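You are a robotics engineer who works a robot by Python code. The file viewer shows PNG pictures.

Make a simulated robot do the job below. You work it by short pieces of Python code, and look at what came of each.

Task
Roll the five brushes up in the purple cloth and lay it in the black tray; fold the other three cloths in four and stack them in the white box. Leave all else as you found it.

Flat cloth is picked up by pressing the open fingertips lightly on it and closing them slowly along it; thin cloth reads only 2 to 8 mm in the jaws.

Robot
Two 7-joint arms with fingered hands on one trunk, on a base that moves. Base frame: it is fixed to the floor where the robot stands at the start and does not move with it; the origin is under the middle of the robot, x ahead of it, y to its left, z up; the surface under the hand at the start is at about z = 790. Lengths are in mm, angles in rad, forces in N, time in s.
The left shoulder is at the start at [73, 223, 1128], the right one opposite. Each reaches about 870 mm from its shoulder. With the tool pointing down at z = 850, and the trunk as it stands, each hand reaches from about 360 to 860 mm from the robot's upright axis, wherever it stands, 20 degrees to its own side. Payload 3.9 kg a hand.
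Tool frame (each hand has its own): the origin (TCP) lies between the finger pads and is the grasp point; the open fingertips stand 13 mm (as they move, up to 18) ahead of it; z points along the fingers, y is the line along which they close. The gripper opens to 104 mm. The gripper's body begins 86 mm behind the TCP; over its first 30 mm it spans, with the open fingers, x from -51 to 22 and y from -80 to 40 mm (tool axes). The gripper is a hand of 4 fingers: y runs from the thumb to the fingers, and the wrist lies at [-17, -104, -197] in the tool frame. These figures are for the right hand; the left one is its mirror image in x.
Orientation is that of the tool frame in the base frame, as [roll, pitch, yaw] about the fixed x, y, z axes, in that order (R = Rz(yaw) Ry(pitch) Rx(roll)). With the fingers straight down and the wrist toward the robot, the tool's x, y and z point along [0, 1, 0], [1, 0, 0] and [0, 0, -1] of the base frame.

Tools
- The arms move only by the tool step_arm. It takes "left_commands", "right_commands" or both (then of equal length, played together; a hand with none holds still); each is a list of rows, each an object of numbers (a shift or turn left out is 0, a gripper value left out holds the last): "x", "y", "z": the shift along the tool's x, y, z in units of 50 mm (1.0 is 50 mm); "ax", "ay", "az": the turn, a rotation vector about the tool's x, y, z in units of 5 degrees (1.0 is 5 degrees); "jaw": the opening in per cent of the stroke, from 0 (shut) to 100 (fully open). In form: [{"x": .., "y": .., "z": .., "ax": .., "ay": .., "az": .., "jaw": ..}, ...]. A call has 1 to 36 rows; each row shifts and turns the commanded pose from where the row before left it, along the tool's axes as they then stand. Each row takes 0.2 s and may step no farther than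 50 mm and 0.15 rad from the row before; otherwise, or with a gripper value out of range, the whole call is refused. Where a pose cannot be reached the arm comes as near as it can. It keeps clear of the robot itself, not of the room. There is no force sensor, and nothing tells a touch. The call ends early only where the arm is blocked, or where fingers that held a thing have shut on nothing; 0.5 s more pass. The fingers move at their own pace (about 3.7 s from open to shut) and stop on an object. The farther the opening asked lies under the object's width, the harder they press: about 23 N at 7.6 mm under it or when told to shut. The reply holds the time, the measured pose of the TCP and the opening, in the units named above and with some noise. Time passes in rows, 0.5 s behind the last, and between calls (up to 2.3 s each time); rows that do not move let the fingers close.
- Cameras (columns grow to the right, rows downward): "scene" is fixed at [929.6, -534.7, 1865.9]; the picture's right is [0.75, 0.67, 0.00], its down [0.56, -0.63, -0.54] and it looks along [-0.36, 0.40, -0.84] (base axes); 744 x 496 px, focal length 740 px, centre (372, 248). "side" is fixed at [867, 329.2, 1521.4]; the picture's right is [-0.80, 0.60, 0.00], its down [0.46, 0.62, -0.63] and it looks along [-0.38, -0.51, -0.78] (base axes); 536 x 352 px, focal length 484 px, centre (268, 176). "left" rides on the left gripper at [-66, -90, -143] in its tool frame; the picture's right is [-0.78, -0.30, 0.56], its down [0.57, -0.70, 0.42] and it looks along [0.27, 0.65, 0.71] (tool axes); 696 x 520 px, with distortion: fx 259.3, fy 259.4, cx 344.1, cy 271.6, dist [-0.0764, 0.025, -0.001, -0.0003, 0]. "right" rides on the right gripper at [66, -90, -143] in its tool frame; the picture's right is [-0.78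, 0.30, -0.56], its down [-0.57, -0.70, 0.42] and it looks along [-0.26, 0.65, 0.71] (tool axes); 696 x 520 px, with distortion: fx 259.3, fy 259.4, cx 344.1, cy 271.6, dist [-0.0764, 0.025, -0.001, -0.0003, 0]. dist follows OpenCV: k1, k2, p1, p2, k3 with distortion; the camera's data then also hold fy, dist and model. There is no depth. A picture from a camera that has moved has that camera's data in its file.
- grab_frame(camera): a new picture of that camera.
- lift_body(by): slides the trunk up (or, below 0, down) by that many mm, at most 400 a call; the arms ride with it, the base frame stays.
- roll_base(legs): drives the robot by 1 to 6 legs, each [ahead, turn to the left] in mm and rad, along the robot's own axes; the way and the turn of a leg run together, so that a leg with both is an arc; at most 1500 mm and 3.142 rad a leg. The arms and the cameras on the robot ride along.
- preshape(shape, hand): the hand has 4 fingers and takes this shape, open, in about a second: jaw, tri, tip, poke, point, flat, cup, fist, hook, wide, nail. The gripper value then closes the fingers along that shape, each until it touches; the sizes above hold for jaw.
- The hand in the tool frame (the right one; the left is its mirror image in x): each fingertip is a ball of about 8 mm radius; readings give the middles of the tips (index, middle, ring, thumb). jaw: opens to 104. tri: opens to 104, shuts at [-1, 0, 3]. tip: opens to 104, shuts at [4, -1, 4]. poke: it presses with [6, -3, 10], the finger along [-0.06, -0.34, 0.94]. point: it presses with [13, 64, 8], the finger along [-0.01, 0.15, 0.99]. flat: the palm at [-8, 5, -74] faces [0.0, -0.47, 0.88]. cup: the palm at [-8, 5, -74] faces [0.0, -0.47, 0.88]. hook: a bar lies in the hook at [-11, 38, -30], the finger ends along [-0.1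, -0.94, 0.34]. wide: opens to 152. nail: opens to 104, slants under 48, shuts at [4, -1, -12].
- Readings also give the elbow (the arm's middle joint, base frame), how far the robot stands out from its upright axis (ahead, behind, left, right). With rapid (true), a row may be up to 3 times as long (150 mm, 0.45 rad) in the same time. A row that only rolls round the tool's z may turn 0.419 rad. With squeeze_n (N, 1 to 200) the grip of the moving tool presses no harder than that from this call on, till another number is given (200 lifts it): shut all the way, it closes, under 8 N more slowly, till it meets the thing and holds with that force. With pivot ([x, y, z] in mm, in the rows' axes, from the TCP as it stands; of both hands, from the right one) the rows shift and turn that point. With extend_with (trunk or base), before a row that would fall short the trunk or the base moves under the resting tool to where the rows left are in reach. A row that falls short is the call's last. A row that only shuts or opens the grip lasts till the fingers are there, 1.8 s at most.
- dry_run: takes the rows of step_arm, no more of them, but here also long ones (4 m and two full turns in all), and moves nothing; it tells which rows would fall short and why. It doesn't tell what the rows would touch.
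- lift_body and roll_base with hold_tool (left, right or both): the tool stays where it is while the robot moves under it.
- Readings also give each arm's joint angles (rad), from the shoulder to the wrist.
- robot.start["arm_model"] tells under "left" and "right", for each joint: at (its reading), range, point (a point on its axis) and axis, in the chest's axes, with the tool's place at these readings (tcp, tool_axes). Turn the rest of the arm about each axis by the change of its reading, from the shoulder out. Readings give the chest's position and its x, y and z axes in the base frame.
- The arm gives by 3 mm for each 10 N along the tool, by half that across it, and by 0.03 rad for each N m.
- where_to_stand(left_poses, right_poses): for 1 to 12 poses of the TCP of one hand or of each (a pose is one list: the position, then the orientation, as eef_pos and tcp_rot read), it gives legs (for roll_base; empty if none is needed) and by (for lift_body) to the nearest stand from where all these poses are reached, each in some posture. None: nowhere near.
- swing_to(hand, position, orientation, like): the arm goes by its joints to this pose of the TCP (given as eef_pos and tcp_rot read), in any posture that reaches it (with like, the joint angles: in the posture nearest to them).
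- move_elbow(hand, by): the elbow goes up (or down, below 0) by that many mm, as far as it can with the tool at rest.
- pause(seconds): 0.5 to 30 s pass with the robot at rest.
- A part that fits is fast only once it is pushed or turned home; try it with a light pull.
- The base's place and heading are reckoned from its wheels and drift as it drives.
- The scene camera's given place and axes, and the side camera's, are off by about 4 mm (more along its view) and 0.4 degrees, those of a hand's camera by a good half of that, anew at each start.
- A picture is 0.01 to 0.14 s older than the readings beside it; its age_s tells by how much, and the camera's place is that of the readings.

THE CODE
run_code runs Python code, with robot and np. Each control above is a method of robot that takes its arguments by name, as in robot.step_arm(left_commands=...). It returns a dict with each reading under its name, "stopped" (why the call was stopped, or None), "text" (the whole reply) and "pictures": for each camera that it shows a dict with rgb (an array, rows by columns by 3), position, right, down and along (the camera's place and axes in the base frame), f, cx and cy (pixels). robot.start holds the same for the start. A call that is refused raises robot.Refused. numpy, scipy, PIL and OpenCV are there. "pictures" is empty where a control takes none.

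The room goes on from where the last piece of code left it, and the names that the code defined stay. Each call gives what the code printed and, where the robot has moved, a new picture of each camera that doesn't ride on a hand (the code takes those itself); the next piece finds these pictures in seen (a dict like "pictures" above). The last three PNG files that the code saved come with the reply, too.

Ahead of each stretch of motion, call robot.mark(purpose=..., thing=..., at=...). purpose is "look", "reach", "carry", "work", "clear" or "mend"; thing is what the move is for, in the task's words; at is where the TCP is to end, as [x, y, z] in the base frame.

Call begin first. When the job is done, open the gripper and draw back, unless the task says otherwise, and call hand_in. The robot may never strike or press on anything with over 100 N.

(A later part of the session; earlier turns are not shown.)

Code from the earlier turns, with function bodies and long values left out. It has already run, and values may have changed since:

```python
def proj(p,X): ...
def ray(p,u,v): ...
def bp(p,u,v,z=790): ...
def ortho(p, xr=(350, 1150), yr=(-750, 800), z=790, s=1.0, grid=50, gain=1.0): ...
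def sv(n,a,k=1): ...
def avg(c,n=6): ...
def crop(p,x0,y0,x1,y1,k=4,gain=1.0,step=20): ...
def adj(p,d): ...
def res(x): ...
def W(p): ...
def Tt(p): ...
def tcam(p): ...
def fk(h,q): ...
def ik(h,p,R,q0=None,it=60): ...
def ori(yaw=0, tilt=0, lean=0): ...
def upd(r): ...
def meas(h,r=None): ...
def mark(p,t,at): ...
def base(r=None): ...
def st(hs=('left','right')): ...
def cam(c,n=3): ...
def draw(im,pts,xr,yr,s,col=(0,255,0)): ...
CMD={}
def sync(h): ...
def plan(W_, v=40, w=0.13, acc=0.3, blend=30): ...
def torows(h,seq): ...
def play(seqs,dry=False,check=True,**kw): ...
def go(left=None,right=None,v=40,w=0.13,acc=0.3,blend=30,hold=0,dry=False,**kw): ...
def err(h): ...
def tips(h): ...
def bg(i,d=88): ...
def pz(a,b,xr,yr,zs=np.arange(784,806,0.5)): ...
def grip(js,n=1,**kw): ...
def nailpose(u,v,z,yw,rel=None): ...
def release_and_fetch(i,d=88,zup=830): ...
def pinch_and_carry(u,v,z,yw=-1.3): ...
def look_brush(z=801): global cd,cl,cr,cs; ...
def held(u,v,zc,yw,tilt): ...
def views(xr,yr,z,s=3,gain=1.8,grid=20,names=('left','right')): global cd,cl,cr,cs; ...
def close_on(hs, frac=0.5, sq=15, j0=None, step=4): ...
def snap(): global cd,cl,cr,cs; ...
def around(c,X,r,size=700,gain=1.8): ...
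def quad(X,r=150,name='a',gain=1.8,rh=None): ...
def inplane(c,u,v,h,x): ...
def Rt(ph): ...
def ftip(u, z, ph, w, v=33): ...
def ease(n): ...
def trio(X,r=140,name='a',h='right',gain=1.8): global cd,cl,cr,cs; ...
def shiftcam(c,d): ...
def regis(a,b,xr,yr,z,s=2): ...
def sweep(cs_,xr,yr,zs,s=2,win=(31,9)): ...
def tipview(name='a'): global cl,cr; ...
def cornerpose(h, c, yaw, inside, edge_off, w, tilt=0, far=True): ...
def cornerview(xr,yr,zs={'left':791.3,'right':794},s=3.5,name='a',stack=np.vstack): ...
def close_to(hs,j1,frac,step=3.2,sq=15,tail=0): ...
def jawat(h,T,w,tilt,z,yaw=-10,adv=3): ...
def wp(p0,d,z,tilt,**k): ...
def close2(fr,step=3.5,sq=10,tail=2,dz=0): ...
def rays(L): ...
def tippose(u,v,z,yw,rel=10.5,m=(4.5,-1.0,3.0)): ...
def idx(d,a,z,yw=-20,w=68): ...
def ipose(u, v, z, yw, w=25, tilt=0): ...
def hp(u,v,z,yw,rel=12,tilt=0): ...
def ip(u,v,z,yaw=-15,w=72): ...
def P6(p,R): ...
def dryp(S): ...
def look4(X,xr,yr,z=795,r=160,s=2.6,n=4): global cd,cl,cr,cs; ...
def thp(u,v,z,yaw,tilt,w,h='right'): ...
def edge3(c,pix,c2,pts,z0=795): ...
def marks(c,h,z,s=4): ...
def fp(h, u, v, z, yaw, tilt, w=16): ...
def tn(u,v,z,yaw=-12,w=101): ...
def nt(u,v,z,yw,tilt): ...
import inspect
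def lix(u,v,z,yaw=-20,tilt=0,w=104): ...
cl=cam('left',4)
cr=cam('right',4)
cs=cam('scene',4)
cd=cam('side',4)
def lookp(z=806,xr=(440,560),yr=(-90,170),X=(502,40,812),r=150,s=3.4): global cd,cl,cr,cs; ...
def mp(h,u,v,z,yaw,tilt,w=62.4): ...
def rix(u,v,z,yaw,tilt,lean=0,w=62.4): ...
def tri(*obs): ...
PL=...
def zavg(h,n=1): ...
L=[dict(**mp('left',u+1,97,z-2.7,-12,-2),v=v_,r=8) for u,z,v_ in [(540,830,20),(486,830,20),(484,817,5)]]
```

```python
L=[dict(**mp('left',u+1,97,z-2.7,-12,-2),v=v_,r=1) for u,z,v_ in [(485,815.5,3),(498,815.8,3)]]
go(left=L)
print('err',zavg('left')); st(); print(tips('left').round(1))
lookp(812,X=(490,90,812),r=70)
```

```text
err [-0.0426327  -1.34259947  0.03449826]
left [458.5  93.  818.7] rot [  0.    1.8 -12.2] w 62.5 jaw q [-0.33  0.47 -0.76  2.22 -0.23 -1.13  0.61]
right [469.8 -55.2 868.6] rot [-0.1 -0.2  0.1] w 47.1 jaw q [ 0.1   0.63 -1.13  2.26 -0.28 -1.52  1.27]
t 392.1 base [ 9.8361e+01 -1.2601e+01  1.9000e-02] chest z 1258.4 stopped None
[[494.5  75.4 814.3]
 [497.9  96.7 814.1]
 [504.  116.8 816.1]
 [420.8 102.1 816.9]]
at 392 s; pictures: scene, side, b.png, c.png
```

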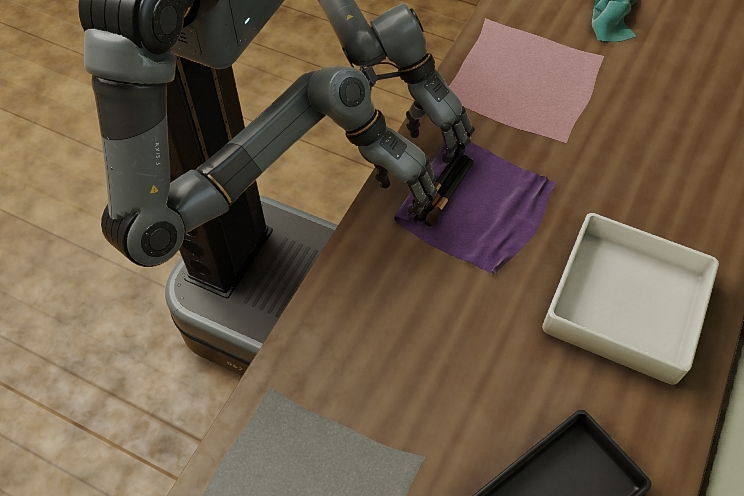

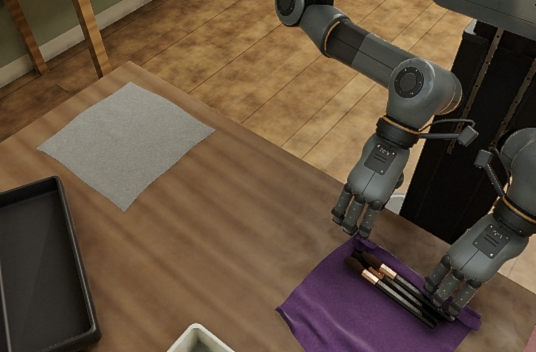

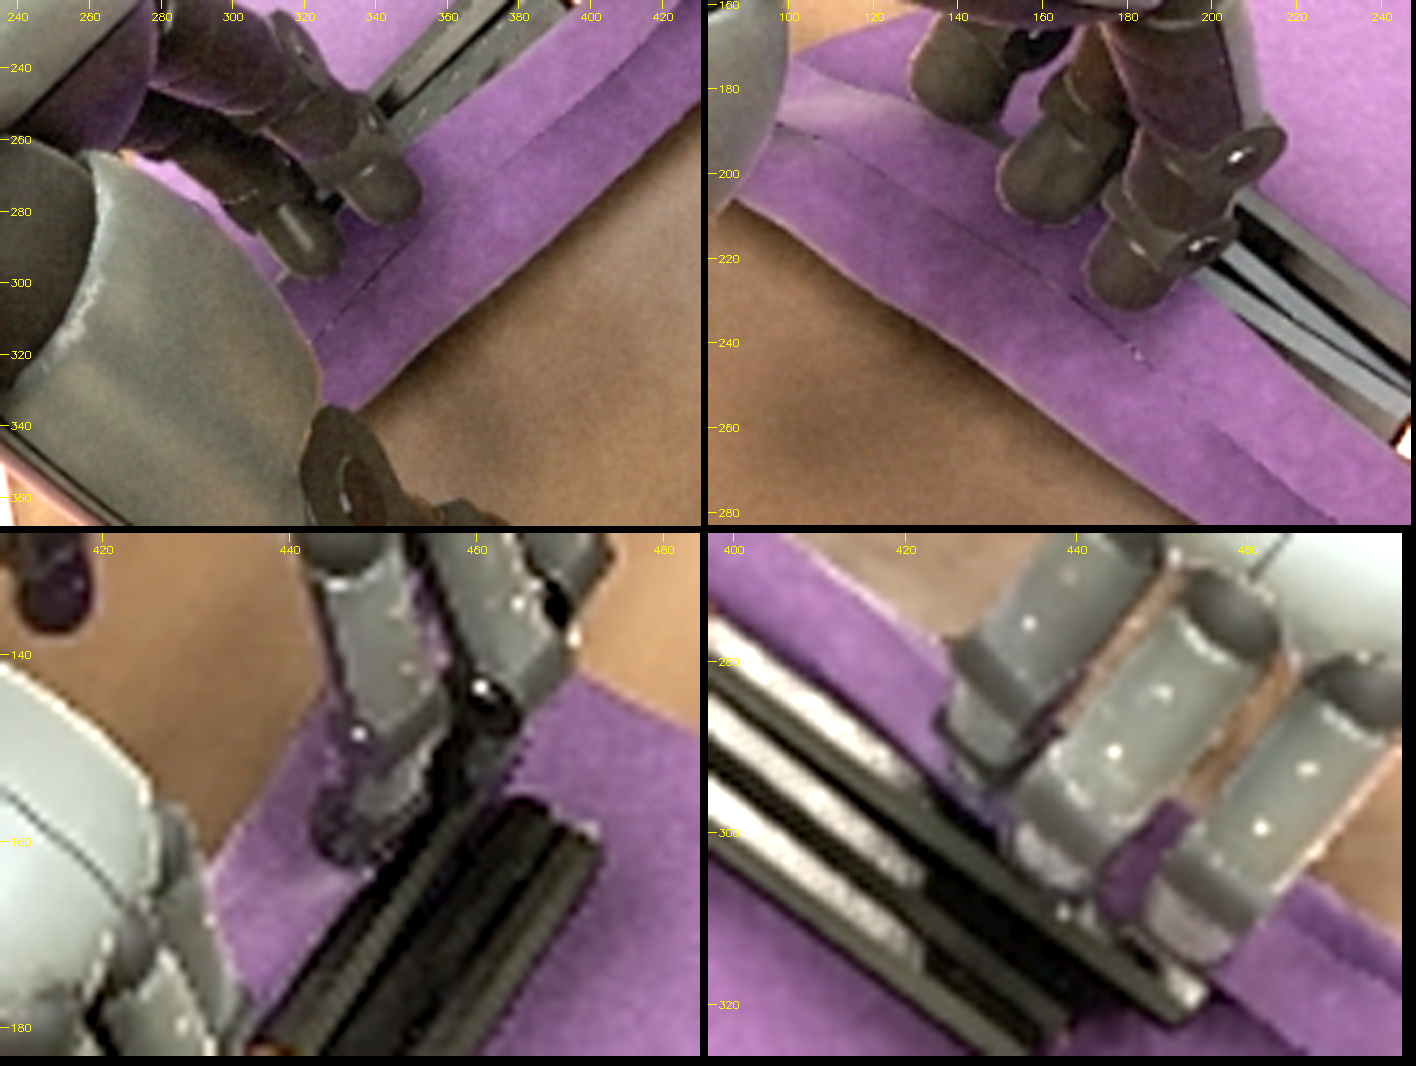

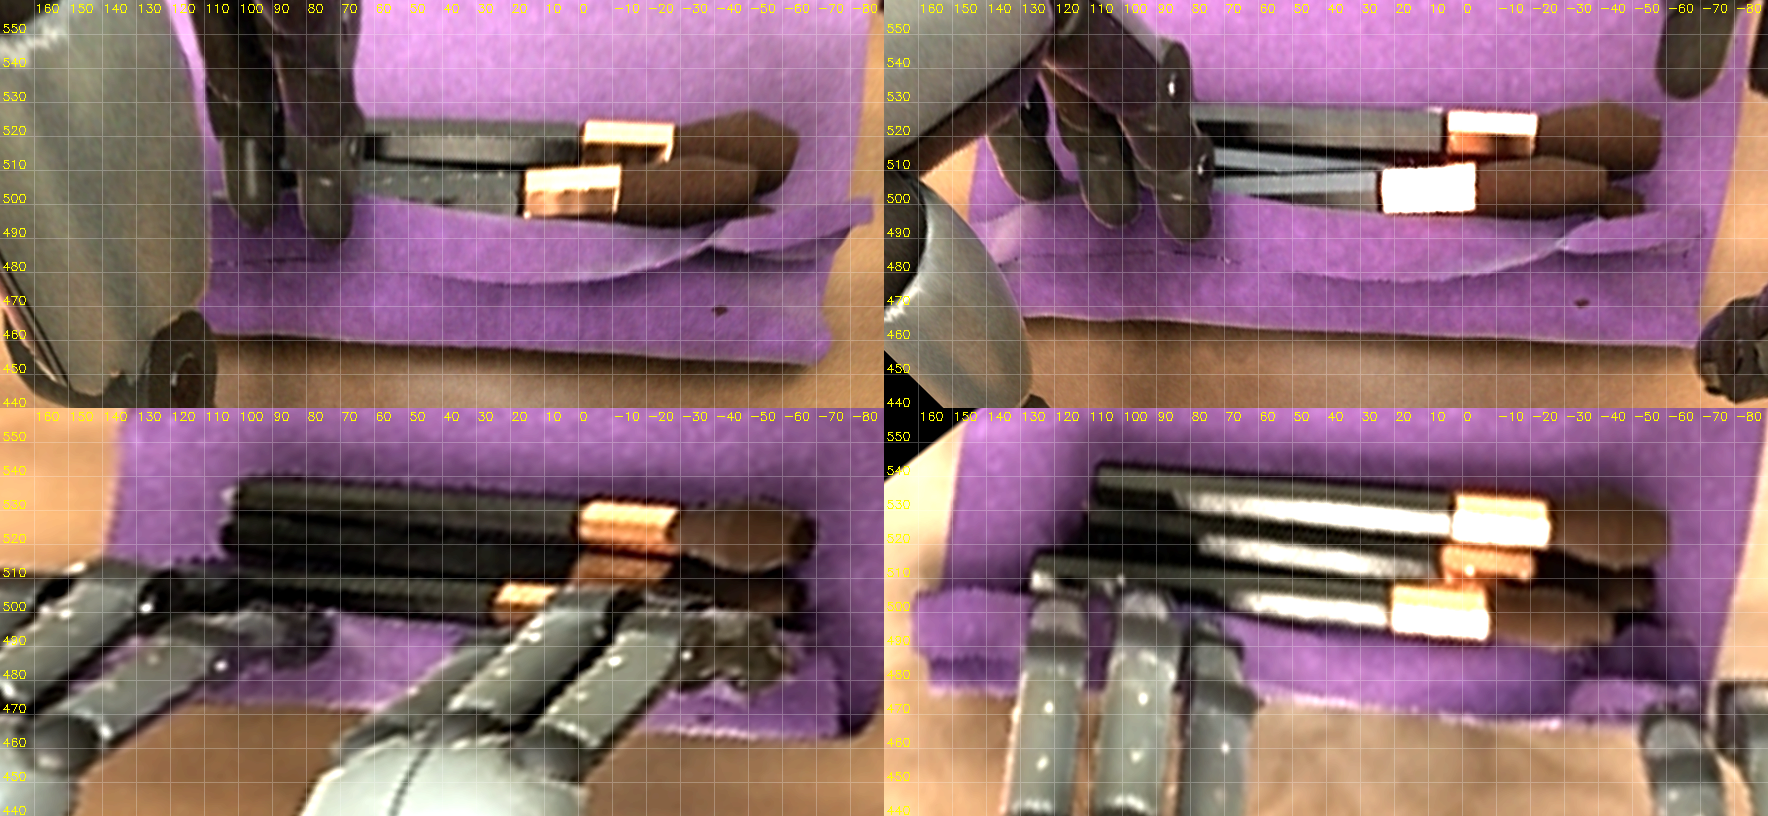

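```python
pL,RL=CMD['left']
T=lambda u,v,z,yaw=0,tilt=24: thp(u,v,z,yaw,tilt,62.4)
Rr=[dict(p=CMD['right'][0],R=CMD['right'][1],jaw=60),dict(**T(445,-30,850),jaw=60),dict(**T(452,-10,820),jaw=60),dict(**T(463,-10,816.5),jaw=60)]
L=[dict(p=pL+[0,3,14],R=RL,v=12,r=8),dict(p=pL+[-10,90,40],R=ori(-16),v=35),dict(p=np.array([440,270,860.]),R=ori(-20),v=35,r=10),dict(p=np.array([436,295,860.]),R=ori(-20),v=10)]
mark('work','purple cloth',Rr[-1]['p'])
print(dryp({'right':[(T(500,125,817)['p'],T(500,125,817)['R'])],'left':[(L[-1]['p'],L[-1]['R'])]})['text'][:200])
go(left=L,right=Rr)
st(); print(tips('right').round(1))
lookp(812,X=(478,0,815),r=70)
```

```text
every row is in reach
every row is in reach
left fingertips at the last pose, as now bent (base frame): [[381.0, 385.0, 856.0], [383.0, 406.0, 856.0], [385.0, 428.0, 859.0], [304.0, 402.0, 857.0]]
right fingertips at the l
left [435.9 293.6 860.1] rot [ -0.1  -0.1 -20.1] w 62.5 jaw q [-0.73  1.04 -0.12  2.41  0.52 -0.7   0.28]
right [497.4 -10.2 836.4] rot [ -0.3 -24.   -0.2] w 62.0 jaw q [ 0.12  0.52 -1.31  1.91 -0.84 -1.33  1.6 ]
t 395.1 base [ 9.8361e+01 -1.2601e+01  1.9000e-02] chest z 1258.3 stopped None
[[ 5.339e+02 -6.000e-01  8.486e+02]
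 [ 5.349e+02 -2.080e+01  8.485e+02]
 [ 5.331e+02 -4.340e+01  8.513e+02]
 [ 4.626e+02 -1.090e+01  8.174e+02]]
at 395 s; pictures: scene, side, b.png, c.png
```

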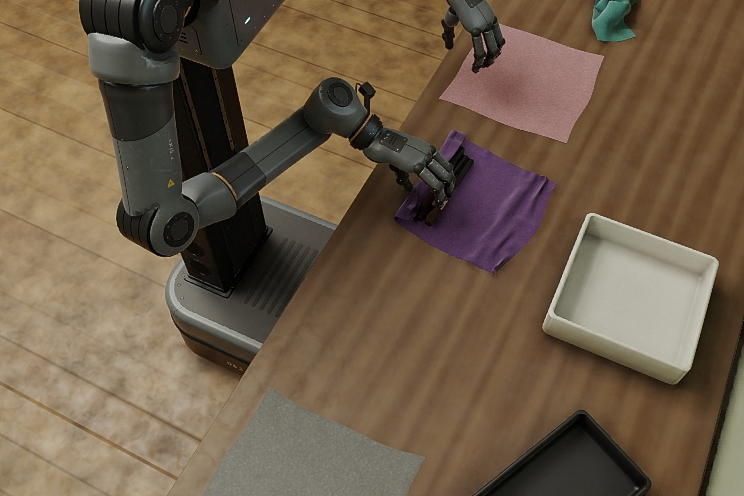

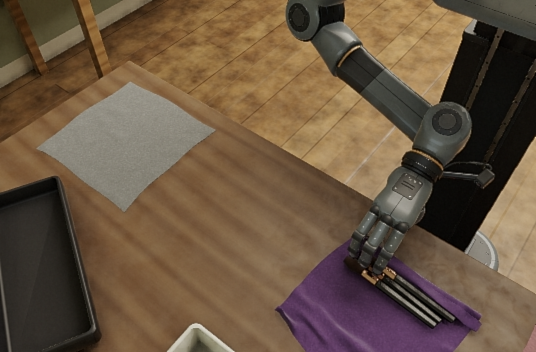

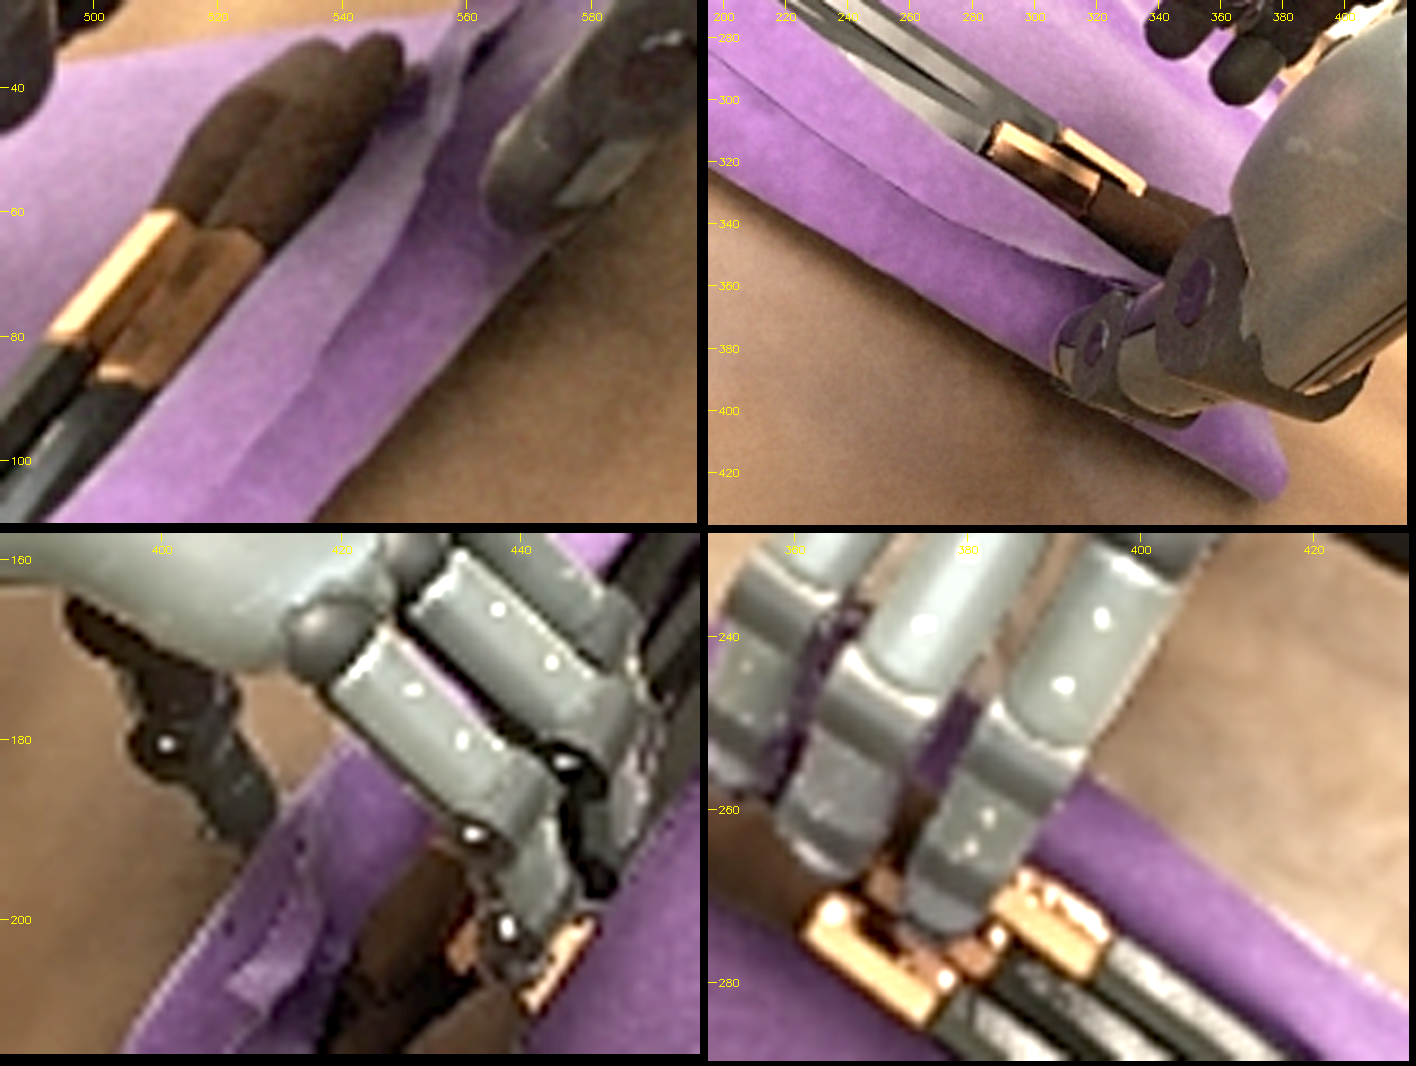

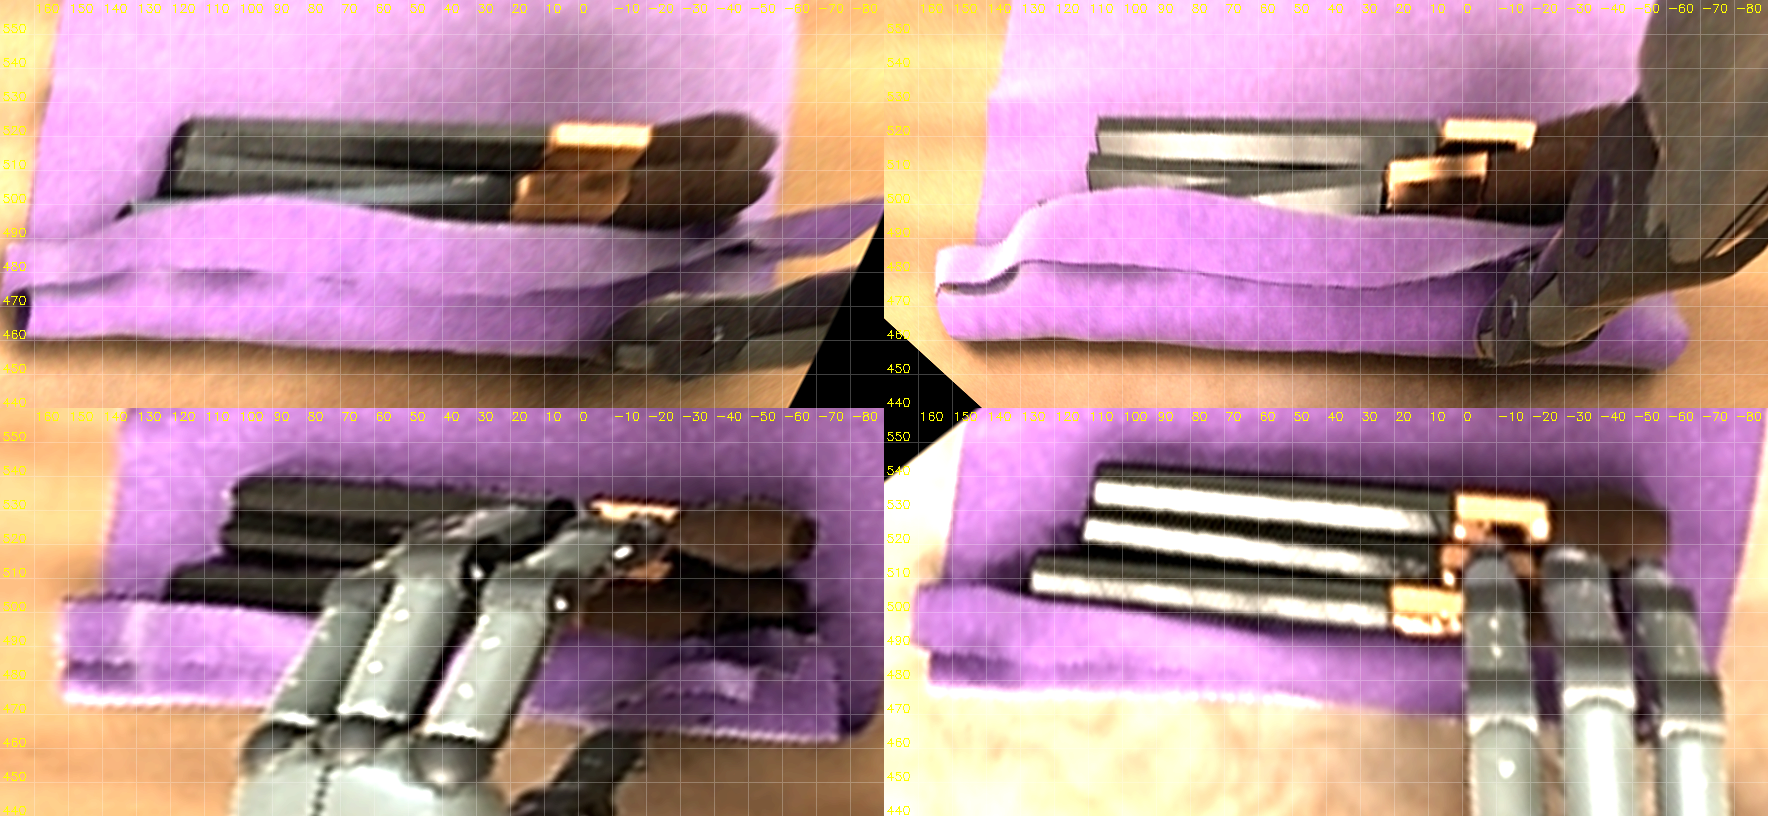

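```python
Rr=[dict(**T(*q),v=4,r=4) for q in [(469,-10,814),(479,-8,815.3),(482,10,815),(484.5,34,815)]]
mark('work','purple cloth',Rr[-1]['p'])
go(right=Rr,v=12)
st(); print(tips('right').round(1), zavg('right'))
lookp(812,X=(484,30,815),r=80)
```

```text
left [435.9 293.6 860.1] rot [ -0.1  -0.1 -20.1] w 62.5 jaw q [-0.73  1.04 -0.12  2.41  0.52 -0.71  0.28]
right [519.3  33.8 834.4] rot [ -0.3 -23.9  -0.1] w 61.6 jaw q [ 0.19  0.37 -1.31  1.77 -0.8  -1.34  1.57]
t 398.5 base [ 9.8361e+01 -1.2601e+01  1.9000e-02] chest z 1258.5 stopped None
[[5.558e+02 4.340e+01 8.466e+02]
 [5.568e+02 2.330e+01 8.465e+02]
 [5.550e+02 6.000e-01 8.493e+02]
 [4.845e+02 3.300e+01 8.155e+02]] [-0.04971649 -0.23660241  0.59326623]
at 399 s; pictures: scene, side, b.png, c.png
```

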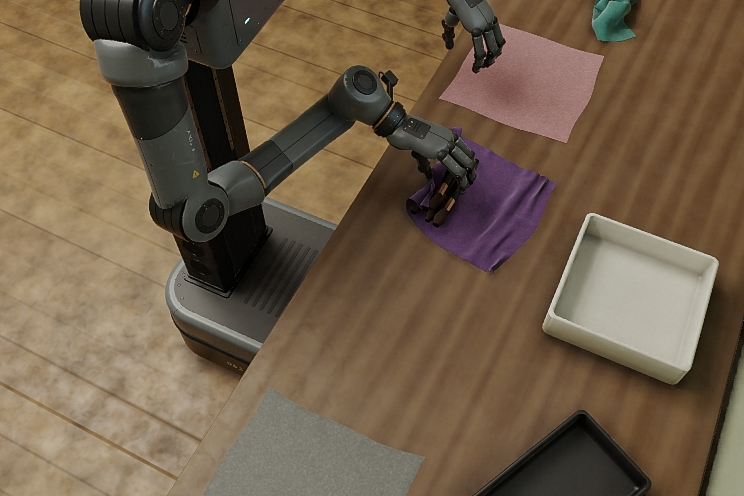

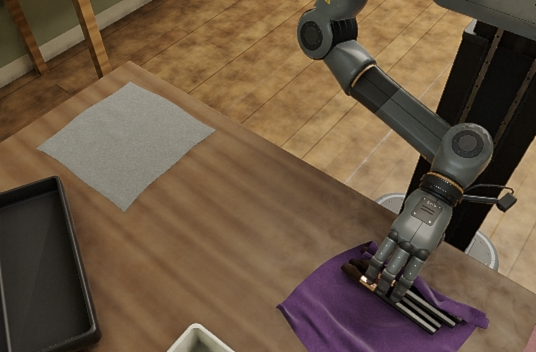

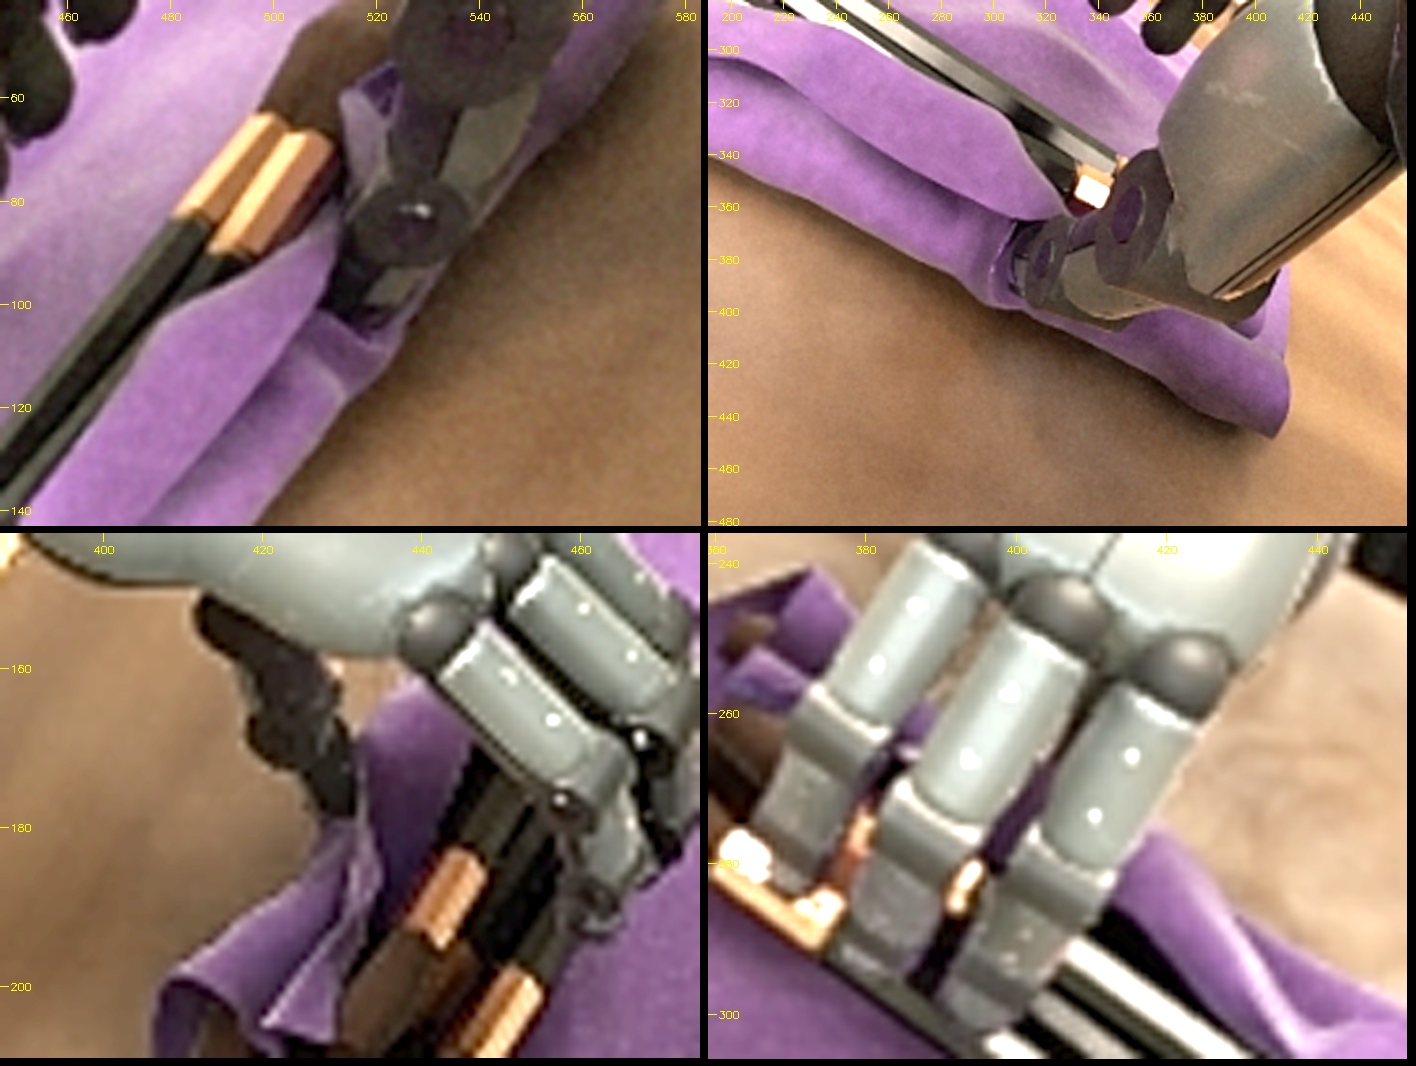

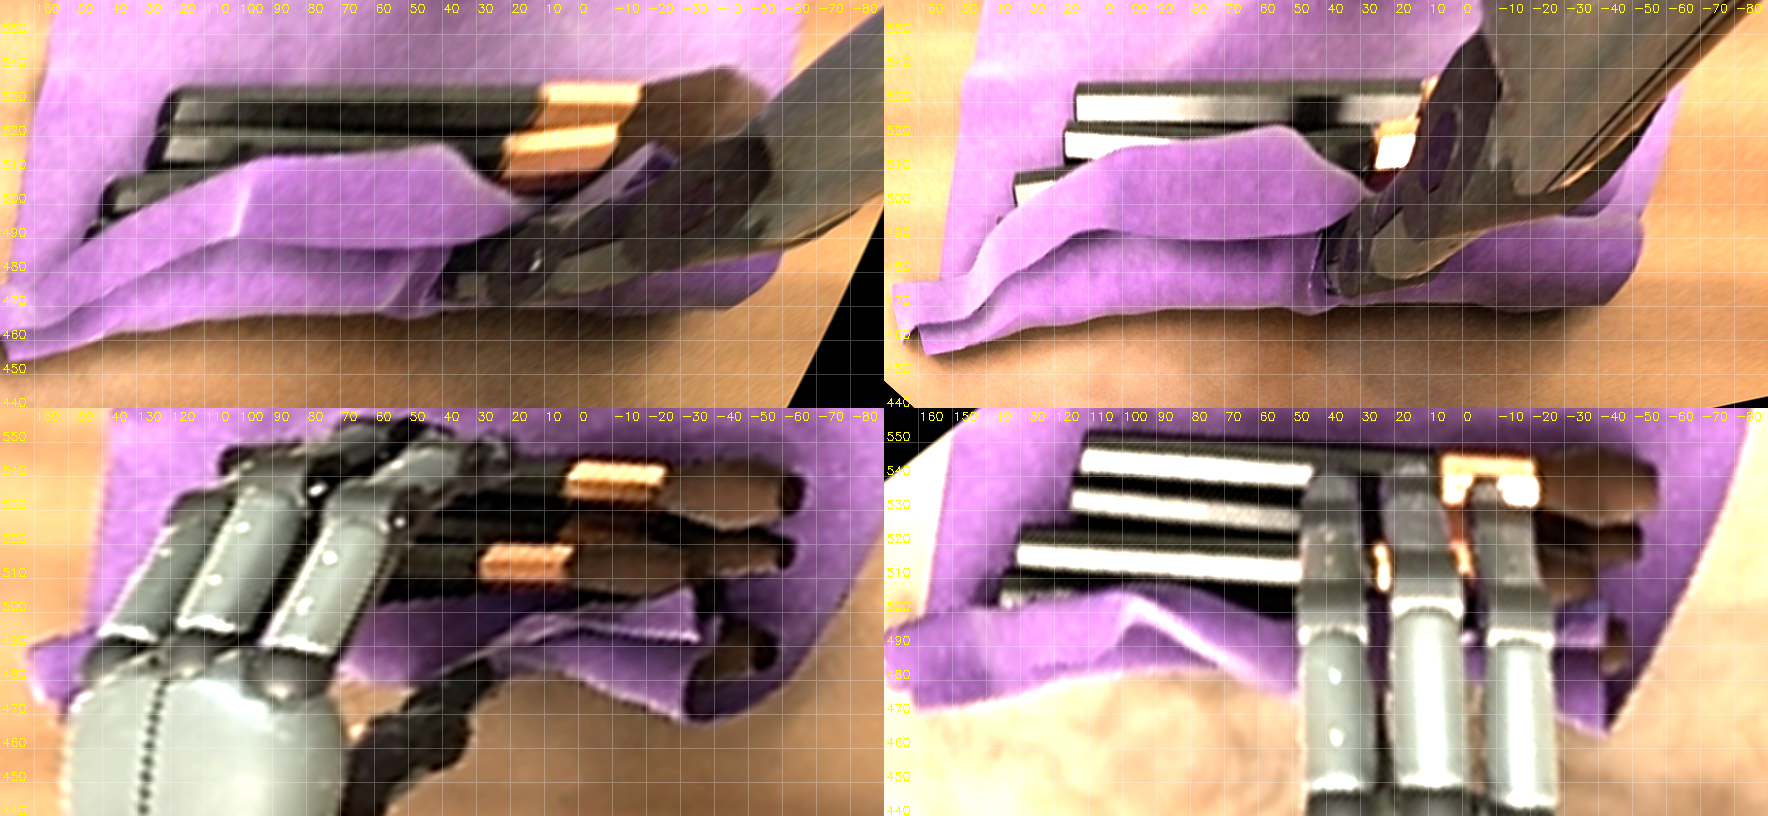

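```python
Rr=[dict(**T(*q),v=5,r=4) for q in [(490,33,817),(498,31,822),(506,29,826.5),(514,27,828),(524,25,826),(533,24,821),(544,24,818)]]
mark('work','purple cloth',Rr[-1]['p'])
go(right=Rr,v=12)
st(); print(tips('right').round(1), zavg('right'))
lookp(812,xr=(450,570),X=(510,40,815),r=130)
```

```text
left [436.  293.6 860. ] rot [ -0.1  -0.  -20.1] w 62.5 jaw q [-0.73  1.04 -0.12  2.41  0.52 -0.71  0.28]
right [579.3  24.2 838. ] rot [ -0.2 -24.   -0.1] w 61.4 jaw q [ 0.28  0.37 -1.23  1.7  -0.7  -1.26  1.54]
t 402.6 base [ 9.8361e+01 -1.2601e+01  1.9000e-02] chest z 1258.3 stopped None
[[615.8  33.8 850.3]
 [616.8  13.7 850.2]
 [615.   -9.  852.9]
 [544.5  23.4 819. ]] [0.45111371 0.19154433 1.19326623]
at 403 s; pictures: scene, side, b.png, c.png
```

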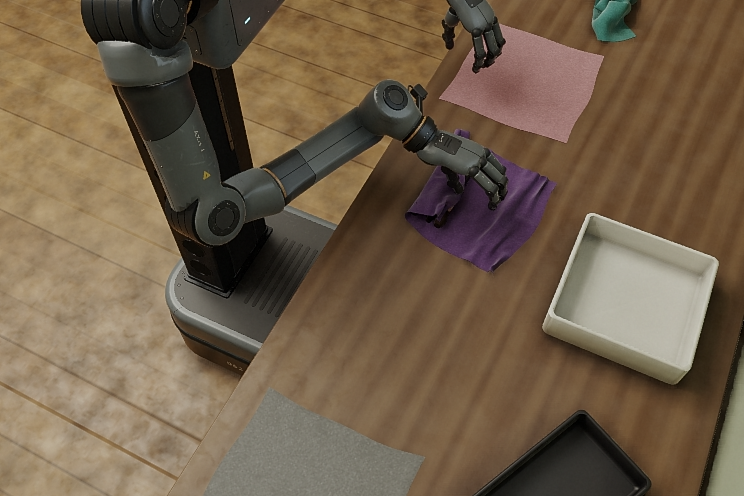

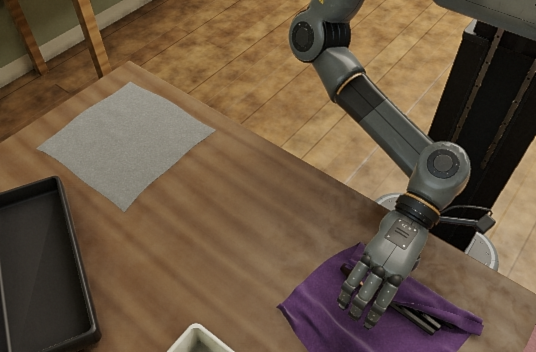

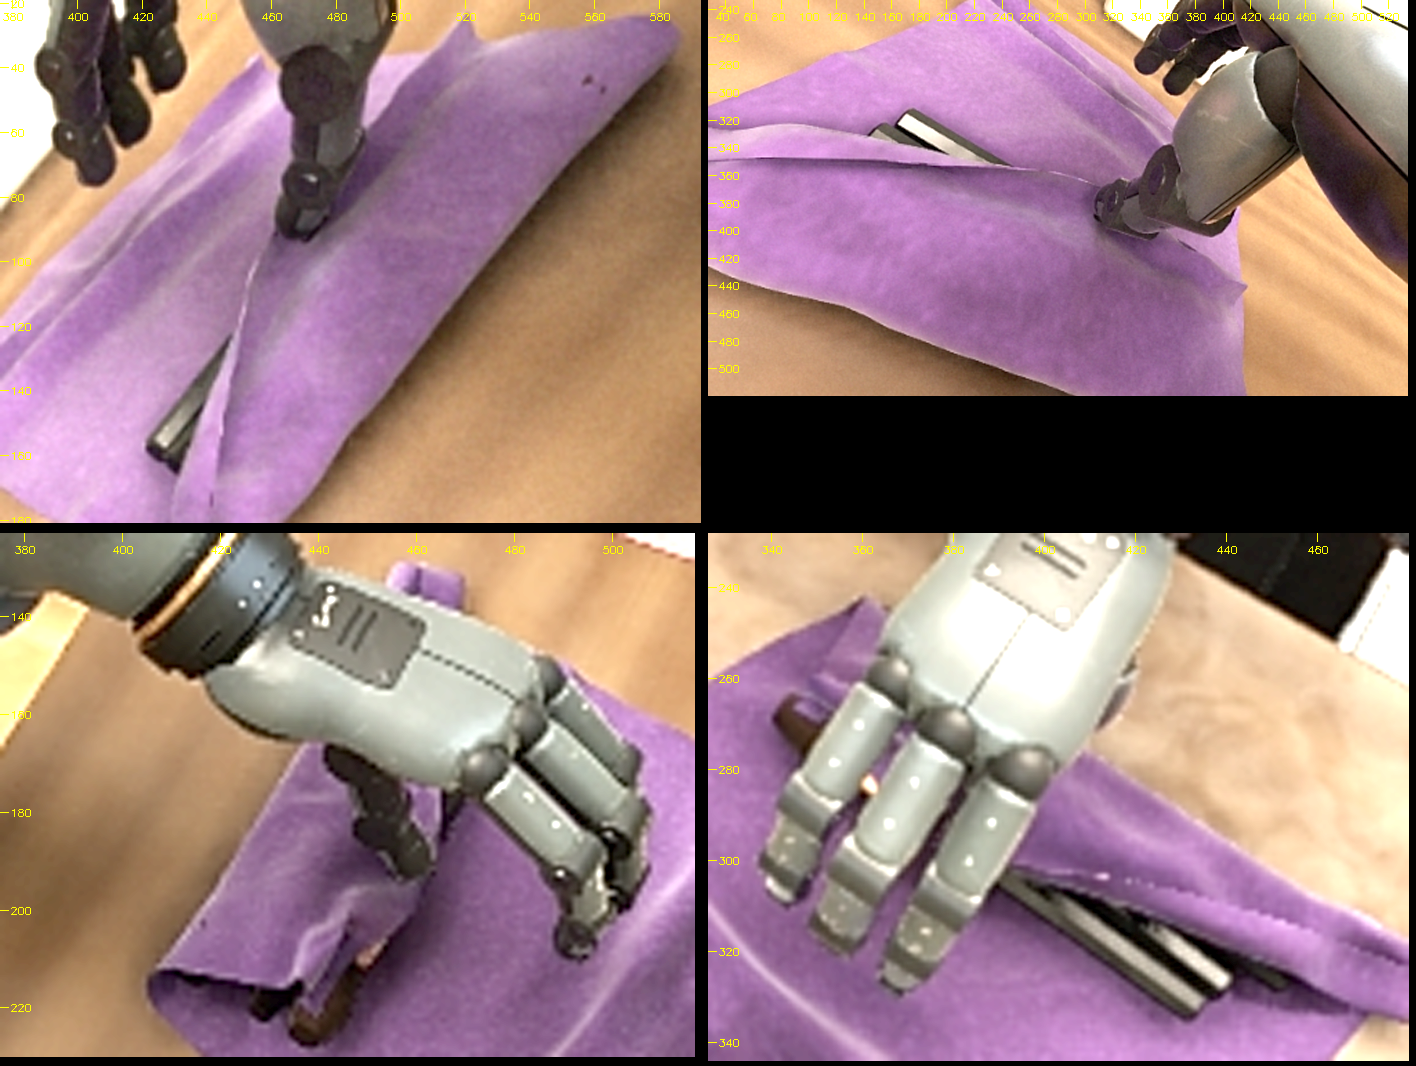

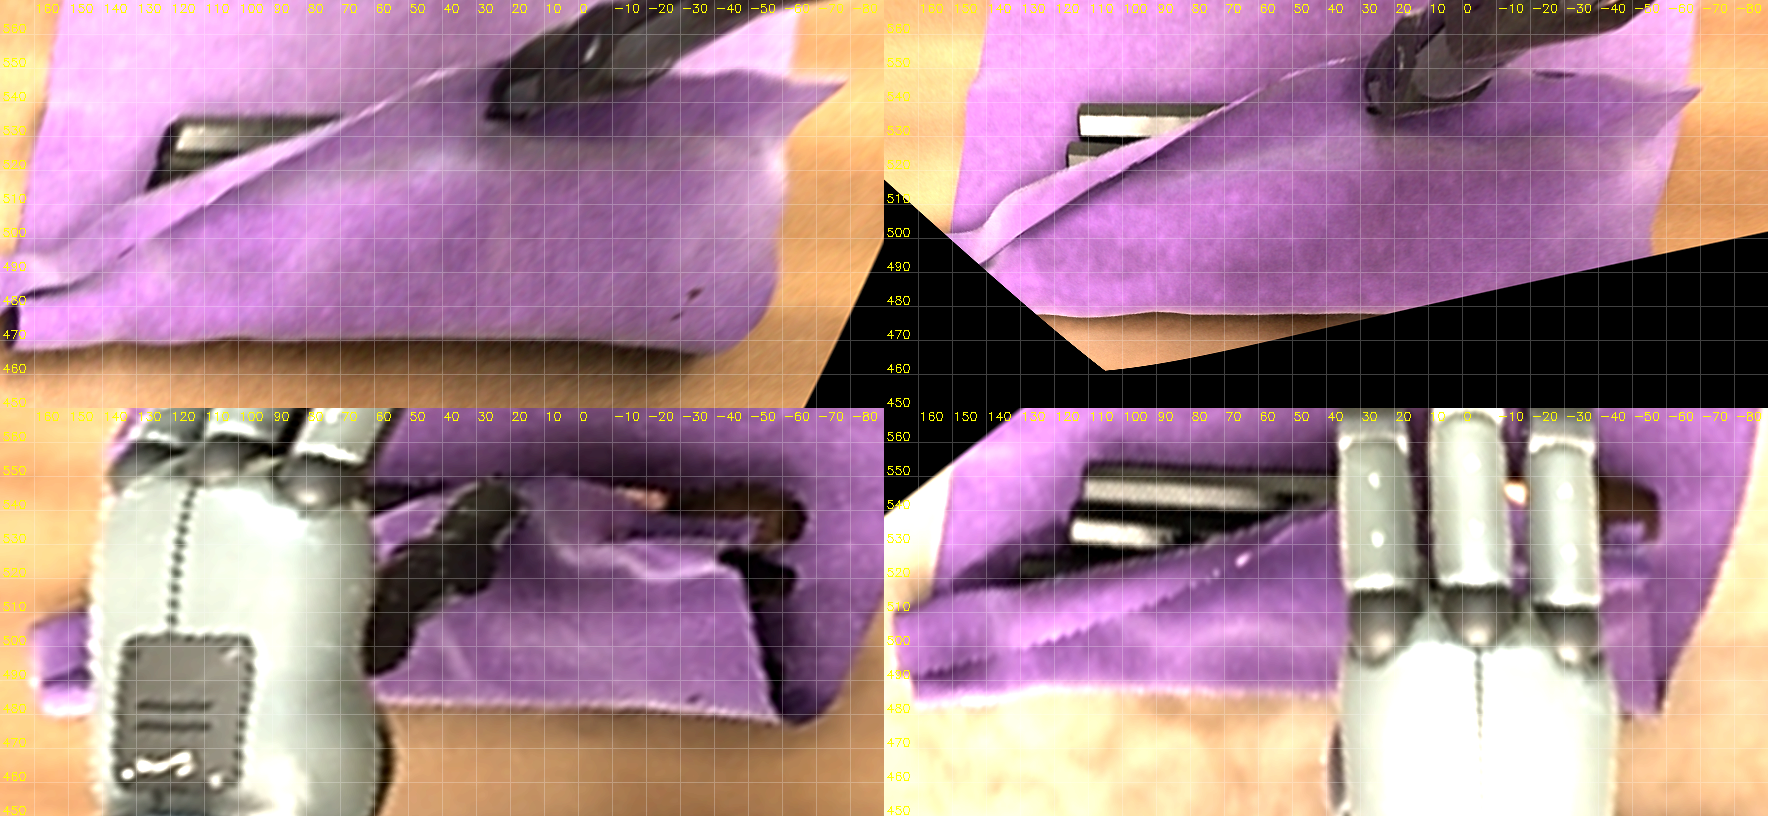

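```python
Rr=[dict(**T(*q[:3]),v=q[3],r=q[4]) for q in [(542,25,838,12,8),(492,70,842,25,12),(492,82,821,12,5),(505,85,819.5,5,4),(517,90,820,5,4),(531,98,817,5,4),(550,106,816,5,4)]]
mark('work','purple cloth',Rr[-1]['p'])
go(right=Rr,v=25)
st(); print(tips('right').round(1), zavg('right'))
lookp(812,xr=(450,570),X=(510,80,815),r=130)
```

```text
left [436.  293.6 860. ] rot [ -0.1  -0.  -20.1] w 62.5 jaw q [-0.73  1.04 -0.12  2.41  0.52 -0.71  0.28]
right [585.2 106.  835.7] rot [ -0.3 -23.9  -0.1] w 61.4 jaw q [ 0.37  0.12 -1.26  1.45 -0.7  -1.3   1.56]
t 407.1 base [ 9.8361e+01 -1.2601e+01  1.9000e-02] chest z 1258.4 stopped None
[[621.7 115.6 847.9]
 [622.7  95.5 847.8]
 [620.9  72.9 850.5]
 [550.4 105.3 816.8]] [0.35643128 0.03399801 0.89326623]
at 407 s; pictures: scene, side, b.png, c.png
```

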